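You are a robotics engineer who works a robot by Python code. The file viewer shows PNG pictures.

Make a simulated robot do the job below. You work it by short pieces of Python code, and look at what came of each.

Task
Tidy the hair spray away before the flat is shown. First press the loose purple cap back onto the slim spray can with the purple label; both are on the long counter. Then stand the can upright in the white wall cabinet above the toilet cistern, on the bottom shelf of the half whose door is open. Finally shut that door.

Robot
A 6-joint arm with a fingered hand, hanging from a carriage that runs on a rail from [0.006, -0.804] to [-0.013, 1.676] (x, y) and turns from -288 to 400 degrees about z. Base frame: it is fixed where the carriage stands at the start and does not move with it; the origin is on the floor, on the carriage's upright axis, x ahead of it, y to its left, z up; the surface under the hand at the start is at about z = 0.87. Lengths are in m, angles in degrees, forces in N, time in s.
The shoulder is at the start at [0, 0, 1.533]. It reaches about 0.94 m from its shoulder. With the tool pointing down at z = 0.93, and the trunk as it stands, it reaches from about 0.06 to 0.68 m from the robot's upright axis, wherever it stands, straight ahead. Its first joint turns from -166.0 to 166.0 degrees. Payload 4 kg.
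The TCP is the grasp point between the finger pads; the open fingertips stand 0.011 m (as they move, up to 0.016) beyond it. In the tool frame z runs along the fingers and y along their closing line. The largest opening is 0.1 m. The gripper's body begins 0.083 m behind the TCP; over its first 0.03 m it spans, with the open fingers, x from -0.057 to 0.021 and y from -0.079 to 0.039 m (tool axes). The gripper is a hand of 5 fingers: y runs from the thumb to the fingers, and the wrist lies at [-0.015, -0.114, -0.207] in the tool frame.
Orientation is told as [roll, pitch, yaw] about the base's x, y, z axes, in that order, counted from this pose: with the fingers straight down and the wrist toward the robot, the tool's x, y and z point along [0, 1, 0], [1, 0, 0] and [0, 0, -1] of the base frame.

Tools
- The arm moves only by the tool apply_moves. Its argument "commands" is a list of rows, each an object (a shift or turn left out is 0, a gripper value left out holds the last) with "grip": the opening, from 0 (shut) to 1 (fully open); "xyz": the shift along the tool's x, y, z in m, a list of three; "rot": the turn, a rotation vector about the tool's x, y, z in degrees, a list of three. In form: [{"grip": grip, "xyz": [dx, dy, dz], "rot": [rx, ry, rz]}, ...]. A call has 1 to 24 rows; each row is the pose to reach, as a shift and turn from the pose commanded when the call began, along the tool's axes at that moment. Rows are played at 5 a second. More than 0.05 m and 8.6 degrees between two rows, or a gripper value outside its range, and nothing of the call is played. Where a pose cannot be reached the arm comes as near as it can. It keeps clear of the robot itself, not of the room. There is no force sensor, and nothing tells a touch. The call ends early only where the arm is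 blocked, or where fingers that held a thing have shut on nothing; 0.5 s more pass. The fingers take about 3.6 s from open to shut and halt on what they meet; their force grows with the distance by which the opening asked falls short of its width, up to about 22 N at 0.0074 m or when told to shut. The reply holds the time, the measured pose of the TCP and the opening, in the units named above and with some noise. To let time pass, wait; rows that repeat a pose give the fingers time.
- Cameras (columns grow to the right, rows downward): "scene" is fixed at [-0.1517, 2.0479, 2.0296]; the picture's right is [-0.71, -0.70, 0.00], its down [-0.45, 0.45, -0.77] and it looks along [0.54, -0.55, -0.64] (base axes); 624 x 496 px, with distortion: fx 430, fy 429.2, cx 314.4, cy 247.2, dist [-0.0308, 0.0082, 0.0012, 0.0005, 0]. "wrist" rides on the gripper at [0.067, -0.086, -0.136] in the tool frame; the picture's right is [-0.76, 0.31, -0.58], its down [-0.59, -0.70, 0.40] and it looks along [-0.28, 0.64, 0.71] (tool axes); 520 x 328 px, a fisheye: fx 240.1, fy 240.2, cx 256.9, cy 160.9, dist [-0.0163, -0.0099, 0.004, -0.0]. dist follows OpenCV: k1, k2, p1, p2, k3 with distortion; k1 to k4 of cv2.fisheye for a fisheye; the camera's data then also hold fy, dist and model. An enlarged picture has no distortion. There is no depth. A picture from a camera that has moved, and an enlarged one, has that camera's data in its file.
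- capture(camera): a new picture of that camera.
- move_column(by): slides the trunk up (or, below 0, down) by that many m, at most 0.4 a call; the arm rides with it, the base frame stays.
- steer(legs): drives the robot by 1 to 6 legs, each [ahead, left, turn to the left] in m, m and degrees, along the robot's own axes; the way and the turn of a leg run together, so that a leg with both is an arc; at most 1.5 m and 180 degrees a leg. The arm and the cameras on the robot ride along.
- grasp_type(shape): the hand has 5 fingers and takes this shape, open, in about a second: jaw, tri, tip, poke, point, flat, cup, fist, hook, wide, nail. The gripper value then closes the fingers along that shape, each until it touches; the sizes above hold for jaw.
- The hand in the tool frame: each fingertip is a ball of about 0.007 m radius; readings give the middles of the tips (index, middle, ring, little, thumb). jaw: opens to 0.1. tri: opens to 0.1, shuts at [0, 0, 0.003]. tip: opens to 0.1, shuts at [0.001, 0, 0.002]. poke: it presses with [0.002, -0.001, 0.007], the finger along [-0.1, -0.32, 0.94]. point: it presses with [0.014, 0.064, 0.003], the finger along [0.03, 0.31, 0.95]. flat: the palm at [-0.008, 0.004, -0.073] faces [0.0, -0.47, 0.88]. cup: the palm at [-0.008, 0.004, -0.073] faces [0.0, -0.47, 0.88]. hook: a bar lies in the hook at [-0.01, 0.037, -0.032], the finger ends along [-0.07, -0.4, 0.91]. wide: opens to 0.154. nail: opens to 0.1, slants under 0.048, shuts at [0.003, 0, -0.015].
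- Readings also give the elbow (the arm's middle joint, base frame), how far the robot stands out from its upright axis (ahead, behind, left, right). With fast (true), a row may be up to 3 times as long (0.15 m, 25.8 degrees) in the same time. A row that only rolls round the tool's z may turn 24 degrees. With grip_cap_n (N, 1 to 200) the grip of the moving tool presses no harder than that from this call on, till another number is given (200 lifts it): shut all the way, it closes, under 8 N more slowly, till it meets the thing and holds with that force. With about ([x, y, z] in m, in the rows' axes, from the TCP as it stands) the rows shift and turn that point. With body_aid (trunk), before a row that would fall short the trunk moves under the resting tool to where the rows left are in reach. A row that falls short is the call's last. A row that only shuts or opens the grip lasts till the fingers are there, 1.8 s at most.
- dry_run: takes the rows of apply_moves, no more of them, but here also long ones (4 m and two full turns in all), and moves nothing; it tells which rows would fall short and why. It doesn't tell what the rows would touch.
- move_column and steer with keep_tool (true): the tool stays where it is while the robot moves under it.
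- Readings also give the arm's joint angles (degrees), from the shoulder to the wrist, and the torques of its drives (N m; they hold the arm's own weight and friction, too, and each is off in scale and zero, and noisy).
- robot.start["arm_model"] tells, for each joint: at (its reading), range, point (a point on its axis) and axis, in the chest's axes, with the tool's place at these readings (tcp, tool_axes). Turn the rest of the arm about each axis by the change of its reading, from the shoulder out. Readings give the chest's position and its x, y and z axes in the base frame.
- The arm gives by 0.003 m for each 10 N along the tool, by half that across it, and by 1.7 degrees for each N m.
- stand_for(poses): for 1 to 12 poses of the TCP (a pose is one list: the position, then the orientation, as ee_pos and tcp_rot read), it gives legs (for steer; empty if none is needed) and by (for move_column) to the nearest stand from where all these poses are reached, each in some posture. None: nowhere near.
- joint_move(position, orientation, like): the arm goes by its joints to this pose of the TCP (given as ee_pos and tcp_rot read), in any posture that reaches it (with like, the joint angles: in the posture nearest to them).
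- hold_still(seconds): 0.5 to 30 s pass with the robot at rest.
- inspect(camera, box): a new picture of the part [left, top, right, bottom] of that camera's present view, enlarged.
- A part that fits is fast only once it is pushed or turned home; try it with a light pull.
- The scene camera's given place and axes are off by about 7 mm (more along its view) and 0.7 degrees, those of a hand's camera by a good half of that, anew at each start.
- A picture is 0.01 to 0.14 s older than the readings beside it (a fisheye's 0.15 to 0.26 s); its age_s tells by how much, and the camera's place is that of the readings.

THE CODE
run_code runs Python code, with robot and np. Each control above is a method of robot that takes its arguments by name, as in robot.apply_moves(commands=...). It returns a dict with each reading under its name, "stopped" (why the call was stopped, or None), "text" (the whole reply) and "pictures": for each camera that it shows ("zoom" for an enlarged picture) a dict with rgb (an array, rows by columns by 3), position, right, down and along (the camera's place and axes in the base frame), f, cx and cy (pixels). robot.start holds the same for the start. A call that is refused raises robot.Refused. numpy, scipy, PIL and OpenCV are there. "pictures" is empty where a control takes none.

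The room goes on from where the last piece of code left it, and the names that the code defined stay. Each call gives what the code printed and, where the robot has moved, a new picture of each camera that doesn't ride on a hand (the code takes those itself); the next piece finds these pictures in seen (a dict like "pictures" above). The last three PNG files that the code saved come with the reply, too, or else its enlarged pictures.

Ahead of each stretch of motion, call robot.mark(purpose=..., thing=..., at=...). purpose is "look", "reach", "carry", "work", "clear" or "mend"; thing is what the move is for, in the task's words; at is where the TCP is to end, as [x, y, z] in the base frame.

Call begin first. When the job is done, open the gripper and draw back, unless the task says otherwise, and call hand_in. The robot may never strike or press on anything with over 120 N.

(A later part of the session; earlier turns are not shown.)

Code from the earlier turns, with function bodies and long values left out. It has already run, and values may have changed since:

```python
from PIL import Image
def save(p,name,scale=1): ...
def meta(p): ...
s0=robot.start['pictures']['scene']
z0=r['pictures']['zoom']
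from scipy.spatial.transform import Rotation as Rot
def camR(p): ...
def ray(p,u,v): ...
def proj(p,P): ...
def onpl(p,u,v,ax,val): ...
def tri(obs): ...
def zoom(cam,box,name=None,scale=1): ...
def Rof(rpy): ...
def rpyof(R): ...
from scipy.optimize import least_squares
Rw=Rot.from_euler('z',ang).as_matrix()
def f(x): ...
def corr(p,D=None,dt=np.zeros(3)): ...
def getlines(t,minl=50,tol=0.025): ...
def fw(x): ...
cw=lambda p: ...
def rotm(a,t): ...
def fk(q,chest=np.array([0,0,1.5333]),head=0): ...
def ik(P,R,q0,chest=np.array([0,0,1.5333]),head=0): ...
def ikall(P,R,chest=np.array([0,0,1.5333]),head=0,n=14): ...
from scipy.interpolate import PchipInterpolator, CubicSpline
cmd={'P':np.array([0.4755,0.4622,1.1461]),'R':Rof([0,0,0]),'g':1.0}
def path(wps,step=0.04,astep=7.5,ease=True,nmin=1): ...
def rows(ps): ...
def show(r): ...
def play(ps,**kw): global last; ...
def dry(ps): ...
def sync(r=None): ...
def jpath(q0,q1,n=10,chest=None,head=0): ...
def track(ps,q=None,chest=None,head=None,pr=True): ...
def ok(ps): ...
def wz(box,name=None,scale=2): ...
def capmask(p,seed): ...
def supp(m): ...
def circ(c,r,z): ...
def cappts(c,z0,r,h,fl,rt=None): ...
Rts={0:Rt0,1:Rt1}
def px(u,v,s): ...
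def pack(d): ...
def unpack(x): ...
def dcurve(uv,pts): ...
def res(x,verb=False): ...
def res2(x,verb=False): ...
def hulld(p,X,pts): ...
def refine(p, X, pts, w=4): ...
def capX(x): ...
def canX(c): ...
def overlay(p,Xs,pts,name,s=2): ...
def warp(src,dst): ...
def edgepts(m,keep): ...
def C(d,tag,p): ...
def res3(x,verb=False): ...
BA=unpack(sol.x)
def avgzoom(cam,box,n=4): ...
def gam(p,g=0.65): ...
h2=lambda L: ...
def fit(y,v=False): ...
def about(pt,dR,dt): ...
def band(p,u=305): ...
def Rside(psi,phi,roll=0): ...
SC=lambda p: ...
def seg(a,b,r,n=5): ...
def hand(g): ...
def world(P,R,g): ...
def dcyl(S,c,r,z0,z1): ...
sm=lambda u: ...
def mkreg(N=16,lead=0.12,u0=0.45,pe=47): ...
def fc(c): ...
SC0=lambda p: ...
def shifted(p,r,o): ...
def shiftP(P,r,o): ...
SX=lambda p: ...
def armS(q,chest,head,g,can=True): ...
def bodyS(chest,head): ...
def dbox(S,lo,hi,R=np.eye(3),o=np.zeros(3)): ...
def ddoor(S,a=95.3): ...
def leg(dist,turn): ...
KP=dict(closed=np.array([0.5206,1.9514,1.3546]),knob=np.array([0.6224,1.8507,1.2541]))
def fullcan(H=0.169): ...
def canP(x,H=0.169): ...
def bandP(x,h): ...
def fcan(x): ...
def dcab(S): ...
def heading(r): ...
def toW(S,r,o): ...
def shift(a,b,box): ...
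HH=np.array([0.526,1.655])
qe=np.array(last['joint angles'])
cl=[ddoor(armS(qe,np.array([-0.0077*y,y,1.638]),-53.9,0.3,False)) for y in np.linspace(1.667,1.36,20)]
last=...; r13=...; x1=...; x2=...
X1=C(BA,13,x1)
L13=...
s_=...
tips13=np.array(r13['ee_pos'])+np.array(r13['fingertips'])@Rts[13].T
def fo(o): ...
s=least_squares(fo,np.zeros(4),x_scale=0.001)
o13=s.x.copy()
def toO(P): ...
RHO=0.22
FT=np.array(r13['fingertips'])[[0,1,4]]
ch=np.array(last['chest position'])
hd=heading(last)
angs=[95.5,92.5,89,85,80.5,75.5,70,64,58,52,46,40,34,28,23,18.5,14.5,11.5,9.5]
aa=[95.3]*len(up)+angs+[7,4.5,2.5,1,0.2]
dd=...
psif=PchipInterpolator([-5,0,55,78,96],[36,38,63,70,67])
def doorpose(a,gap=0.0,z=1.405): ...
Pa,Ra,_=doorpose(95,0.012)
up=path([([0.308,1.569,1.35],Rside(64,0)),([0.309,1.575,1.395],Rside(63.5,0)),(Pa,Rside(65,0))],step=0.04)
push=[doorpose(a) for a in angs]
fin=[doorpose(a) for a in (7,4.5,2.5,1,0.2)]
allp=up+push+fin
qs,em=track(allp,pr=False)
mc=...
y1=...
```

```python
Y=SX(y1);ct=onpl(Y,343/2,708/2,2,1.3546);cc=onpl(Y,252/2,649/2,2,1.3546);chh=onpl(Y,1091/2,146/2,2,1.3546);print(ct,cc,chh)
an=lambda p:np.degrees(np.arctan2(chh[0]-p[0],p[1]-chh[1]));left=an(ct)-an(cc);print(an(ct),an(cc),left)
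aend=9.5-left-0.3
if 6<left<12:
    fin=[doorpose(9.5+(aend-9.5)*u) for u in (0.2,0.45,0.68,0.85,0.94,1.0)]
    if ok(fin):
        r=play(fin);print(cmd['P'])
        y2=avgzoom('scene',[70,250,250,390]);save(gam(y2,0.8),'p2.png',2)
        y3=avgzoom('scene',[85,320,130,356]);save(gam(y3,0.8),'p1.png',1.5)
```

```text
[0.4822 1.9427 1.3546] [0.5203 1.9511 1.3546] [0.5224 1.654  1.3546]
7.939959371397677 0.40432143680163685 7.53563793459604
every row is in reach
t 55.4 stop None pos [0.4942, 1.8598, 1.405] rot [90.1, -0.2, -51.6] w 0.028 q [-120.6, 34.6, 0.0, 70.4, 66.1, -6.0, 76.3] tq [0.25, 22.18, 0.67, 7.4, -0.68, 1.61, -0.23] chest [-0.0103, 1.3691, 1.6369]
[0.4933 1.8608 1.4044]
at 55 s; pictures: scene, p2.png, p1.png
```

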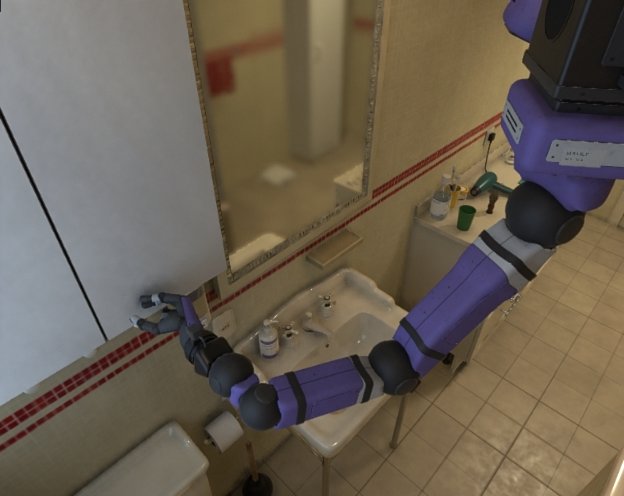

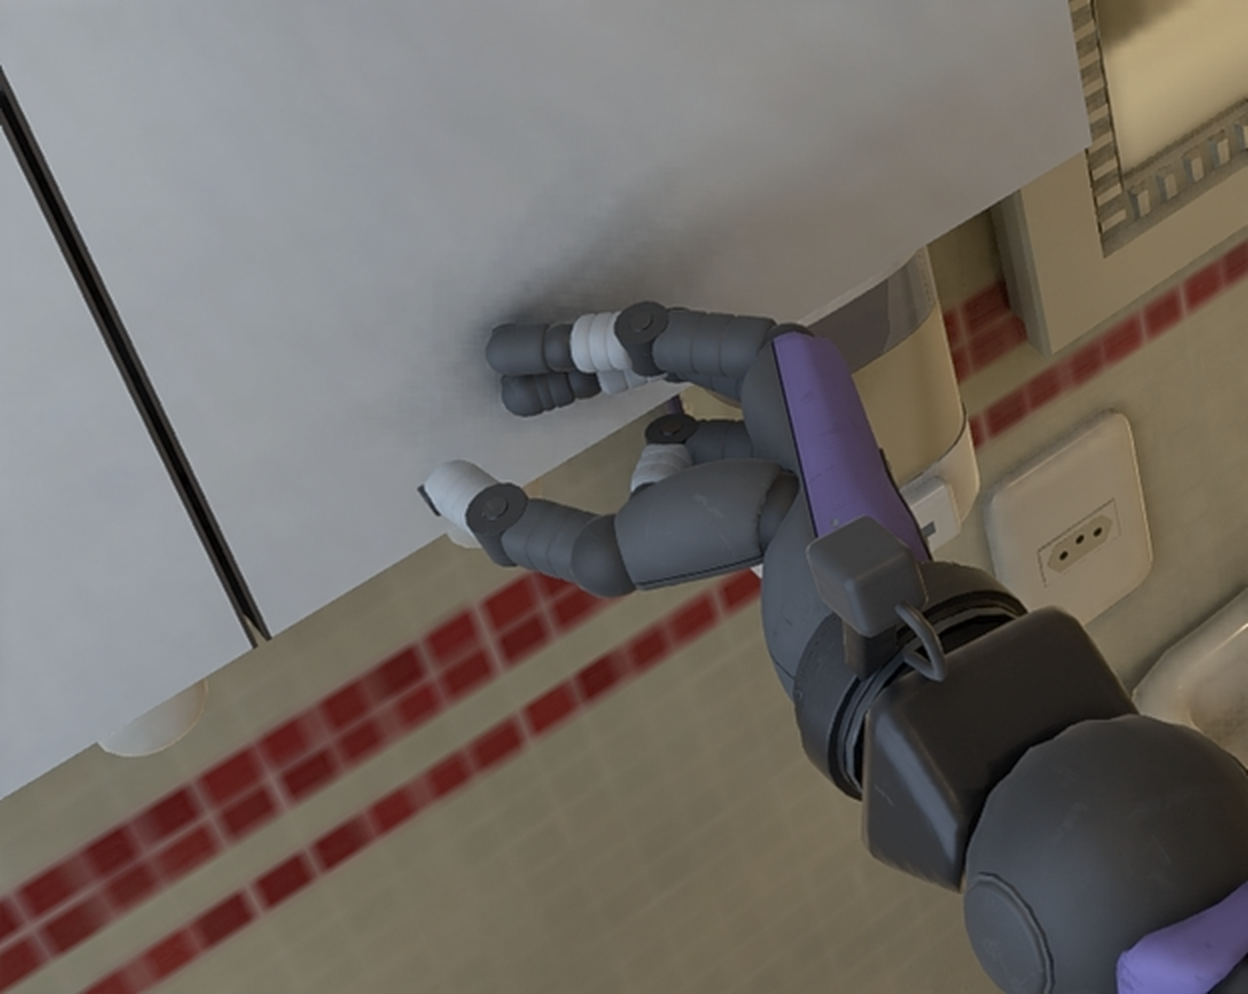

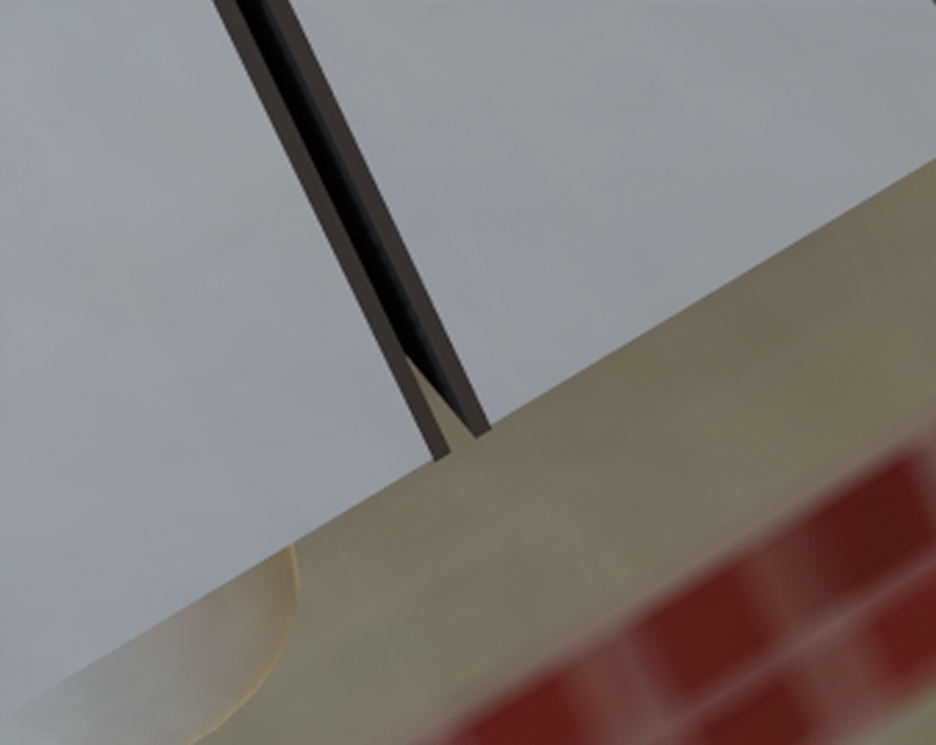

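```python
P=cmd['P']
ps=path([(P+[-0.045,-0.018,0],Rside(43,0),0.35),(P+[-0.19,-0.11,-0.02],Rside(62,0),1.0)],step=0.03)
robot.mark(purpose='clear',thing='cabinet door',at=ps[-1][0].tolist())
qs,em=track(ps,pr=False)
if em<1e-3 and ok(ps): r=play(ps)
y4=avgzoom('scene',[85,320,130,356]);save(gam(y4,0.8),'p1.png',1.5);print('door shift',shift(y3,y4,(260,220,380,330)))
y5=zoom('scene',[420,130,580,260]);Image.fromarray(np.hstack([z0['rgb'],y5['rgb']])).save('cmp.png')
```

```text
every row is in reach
t 57.5 stop None pos [0.3041, 1.7505, 1.3846] rot [89.8, 0.2, -28.2] w 0.1 q [-133.0, -6.4, 0.0, 124.8, 58.0, -16.2, 66.3] tq [1.4, 8.23, 1.13, 6.78, -1.35, 1.65, -0.01] chest [-0.0103, 1.3692, 1.6369]
door shift (0.0, 0.0, 1.0)
at 57 s; pictures: scene, p1.png, cmp.png
```

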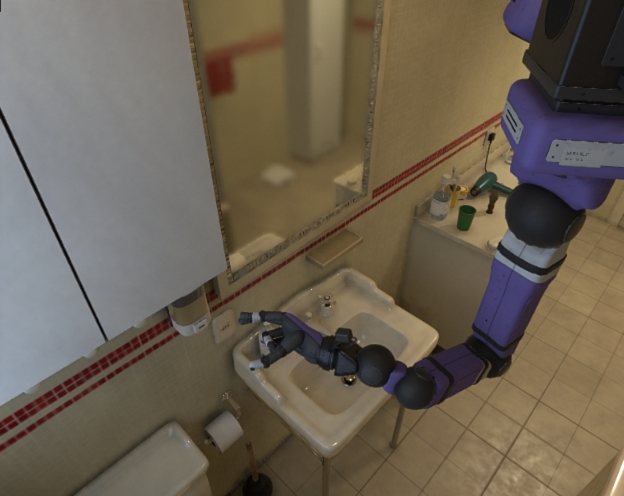

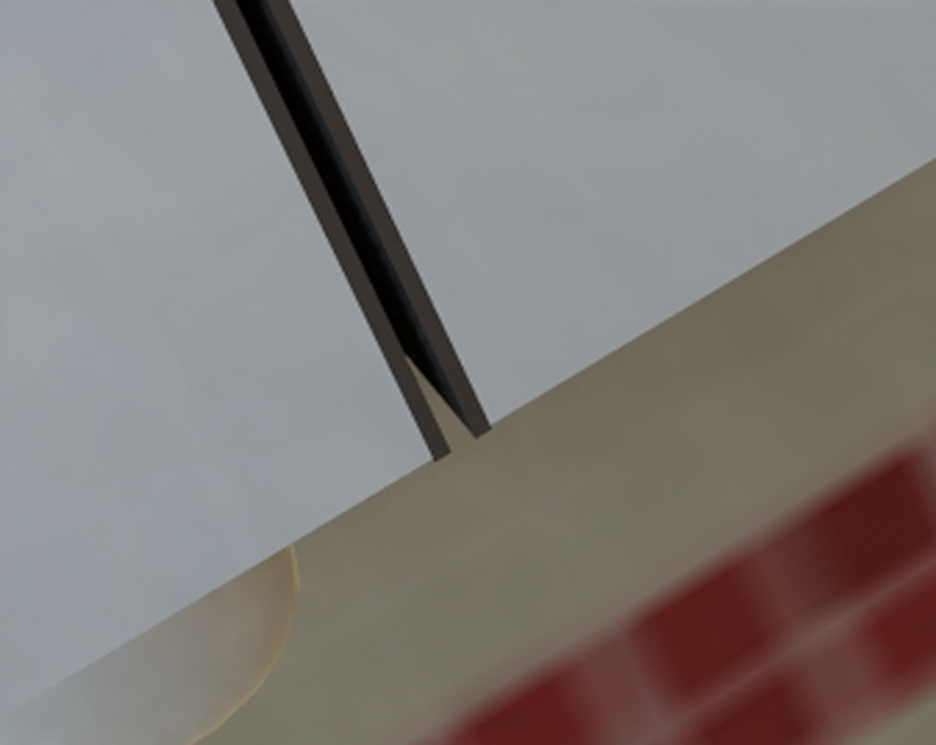

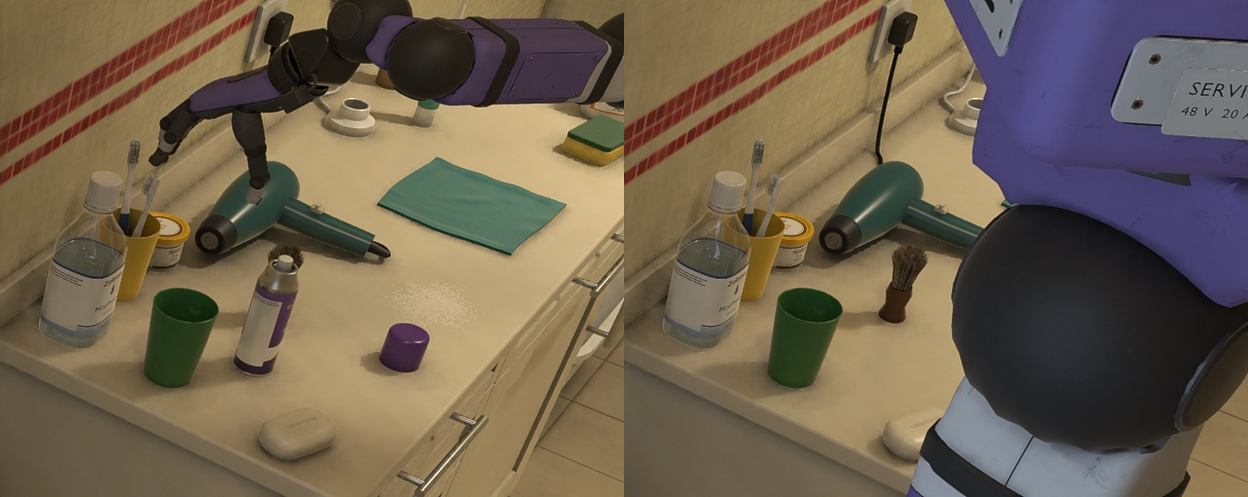

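Request:
hand_in()

```text
Handed in.
```

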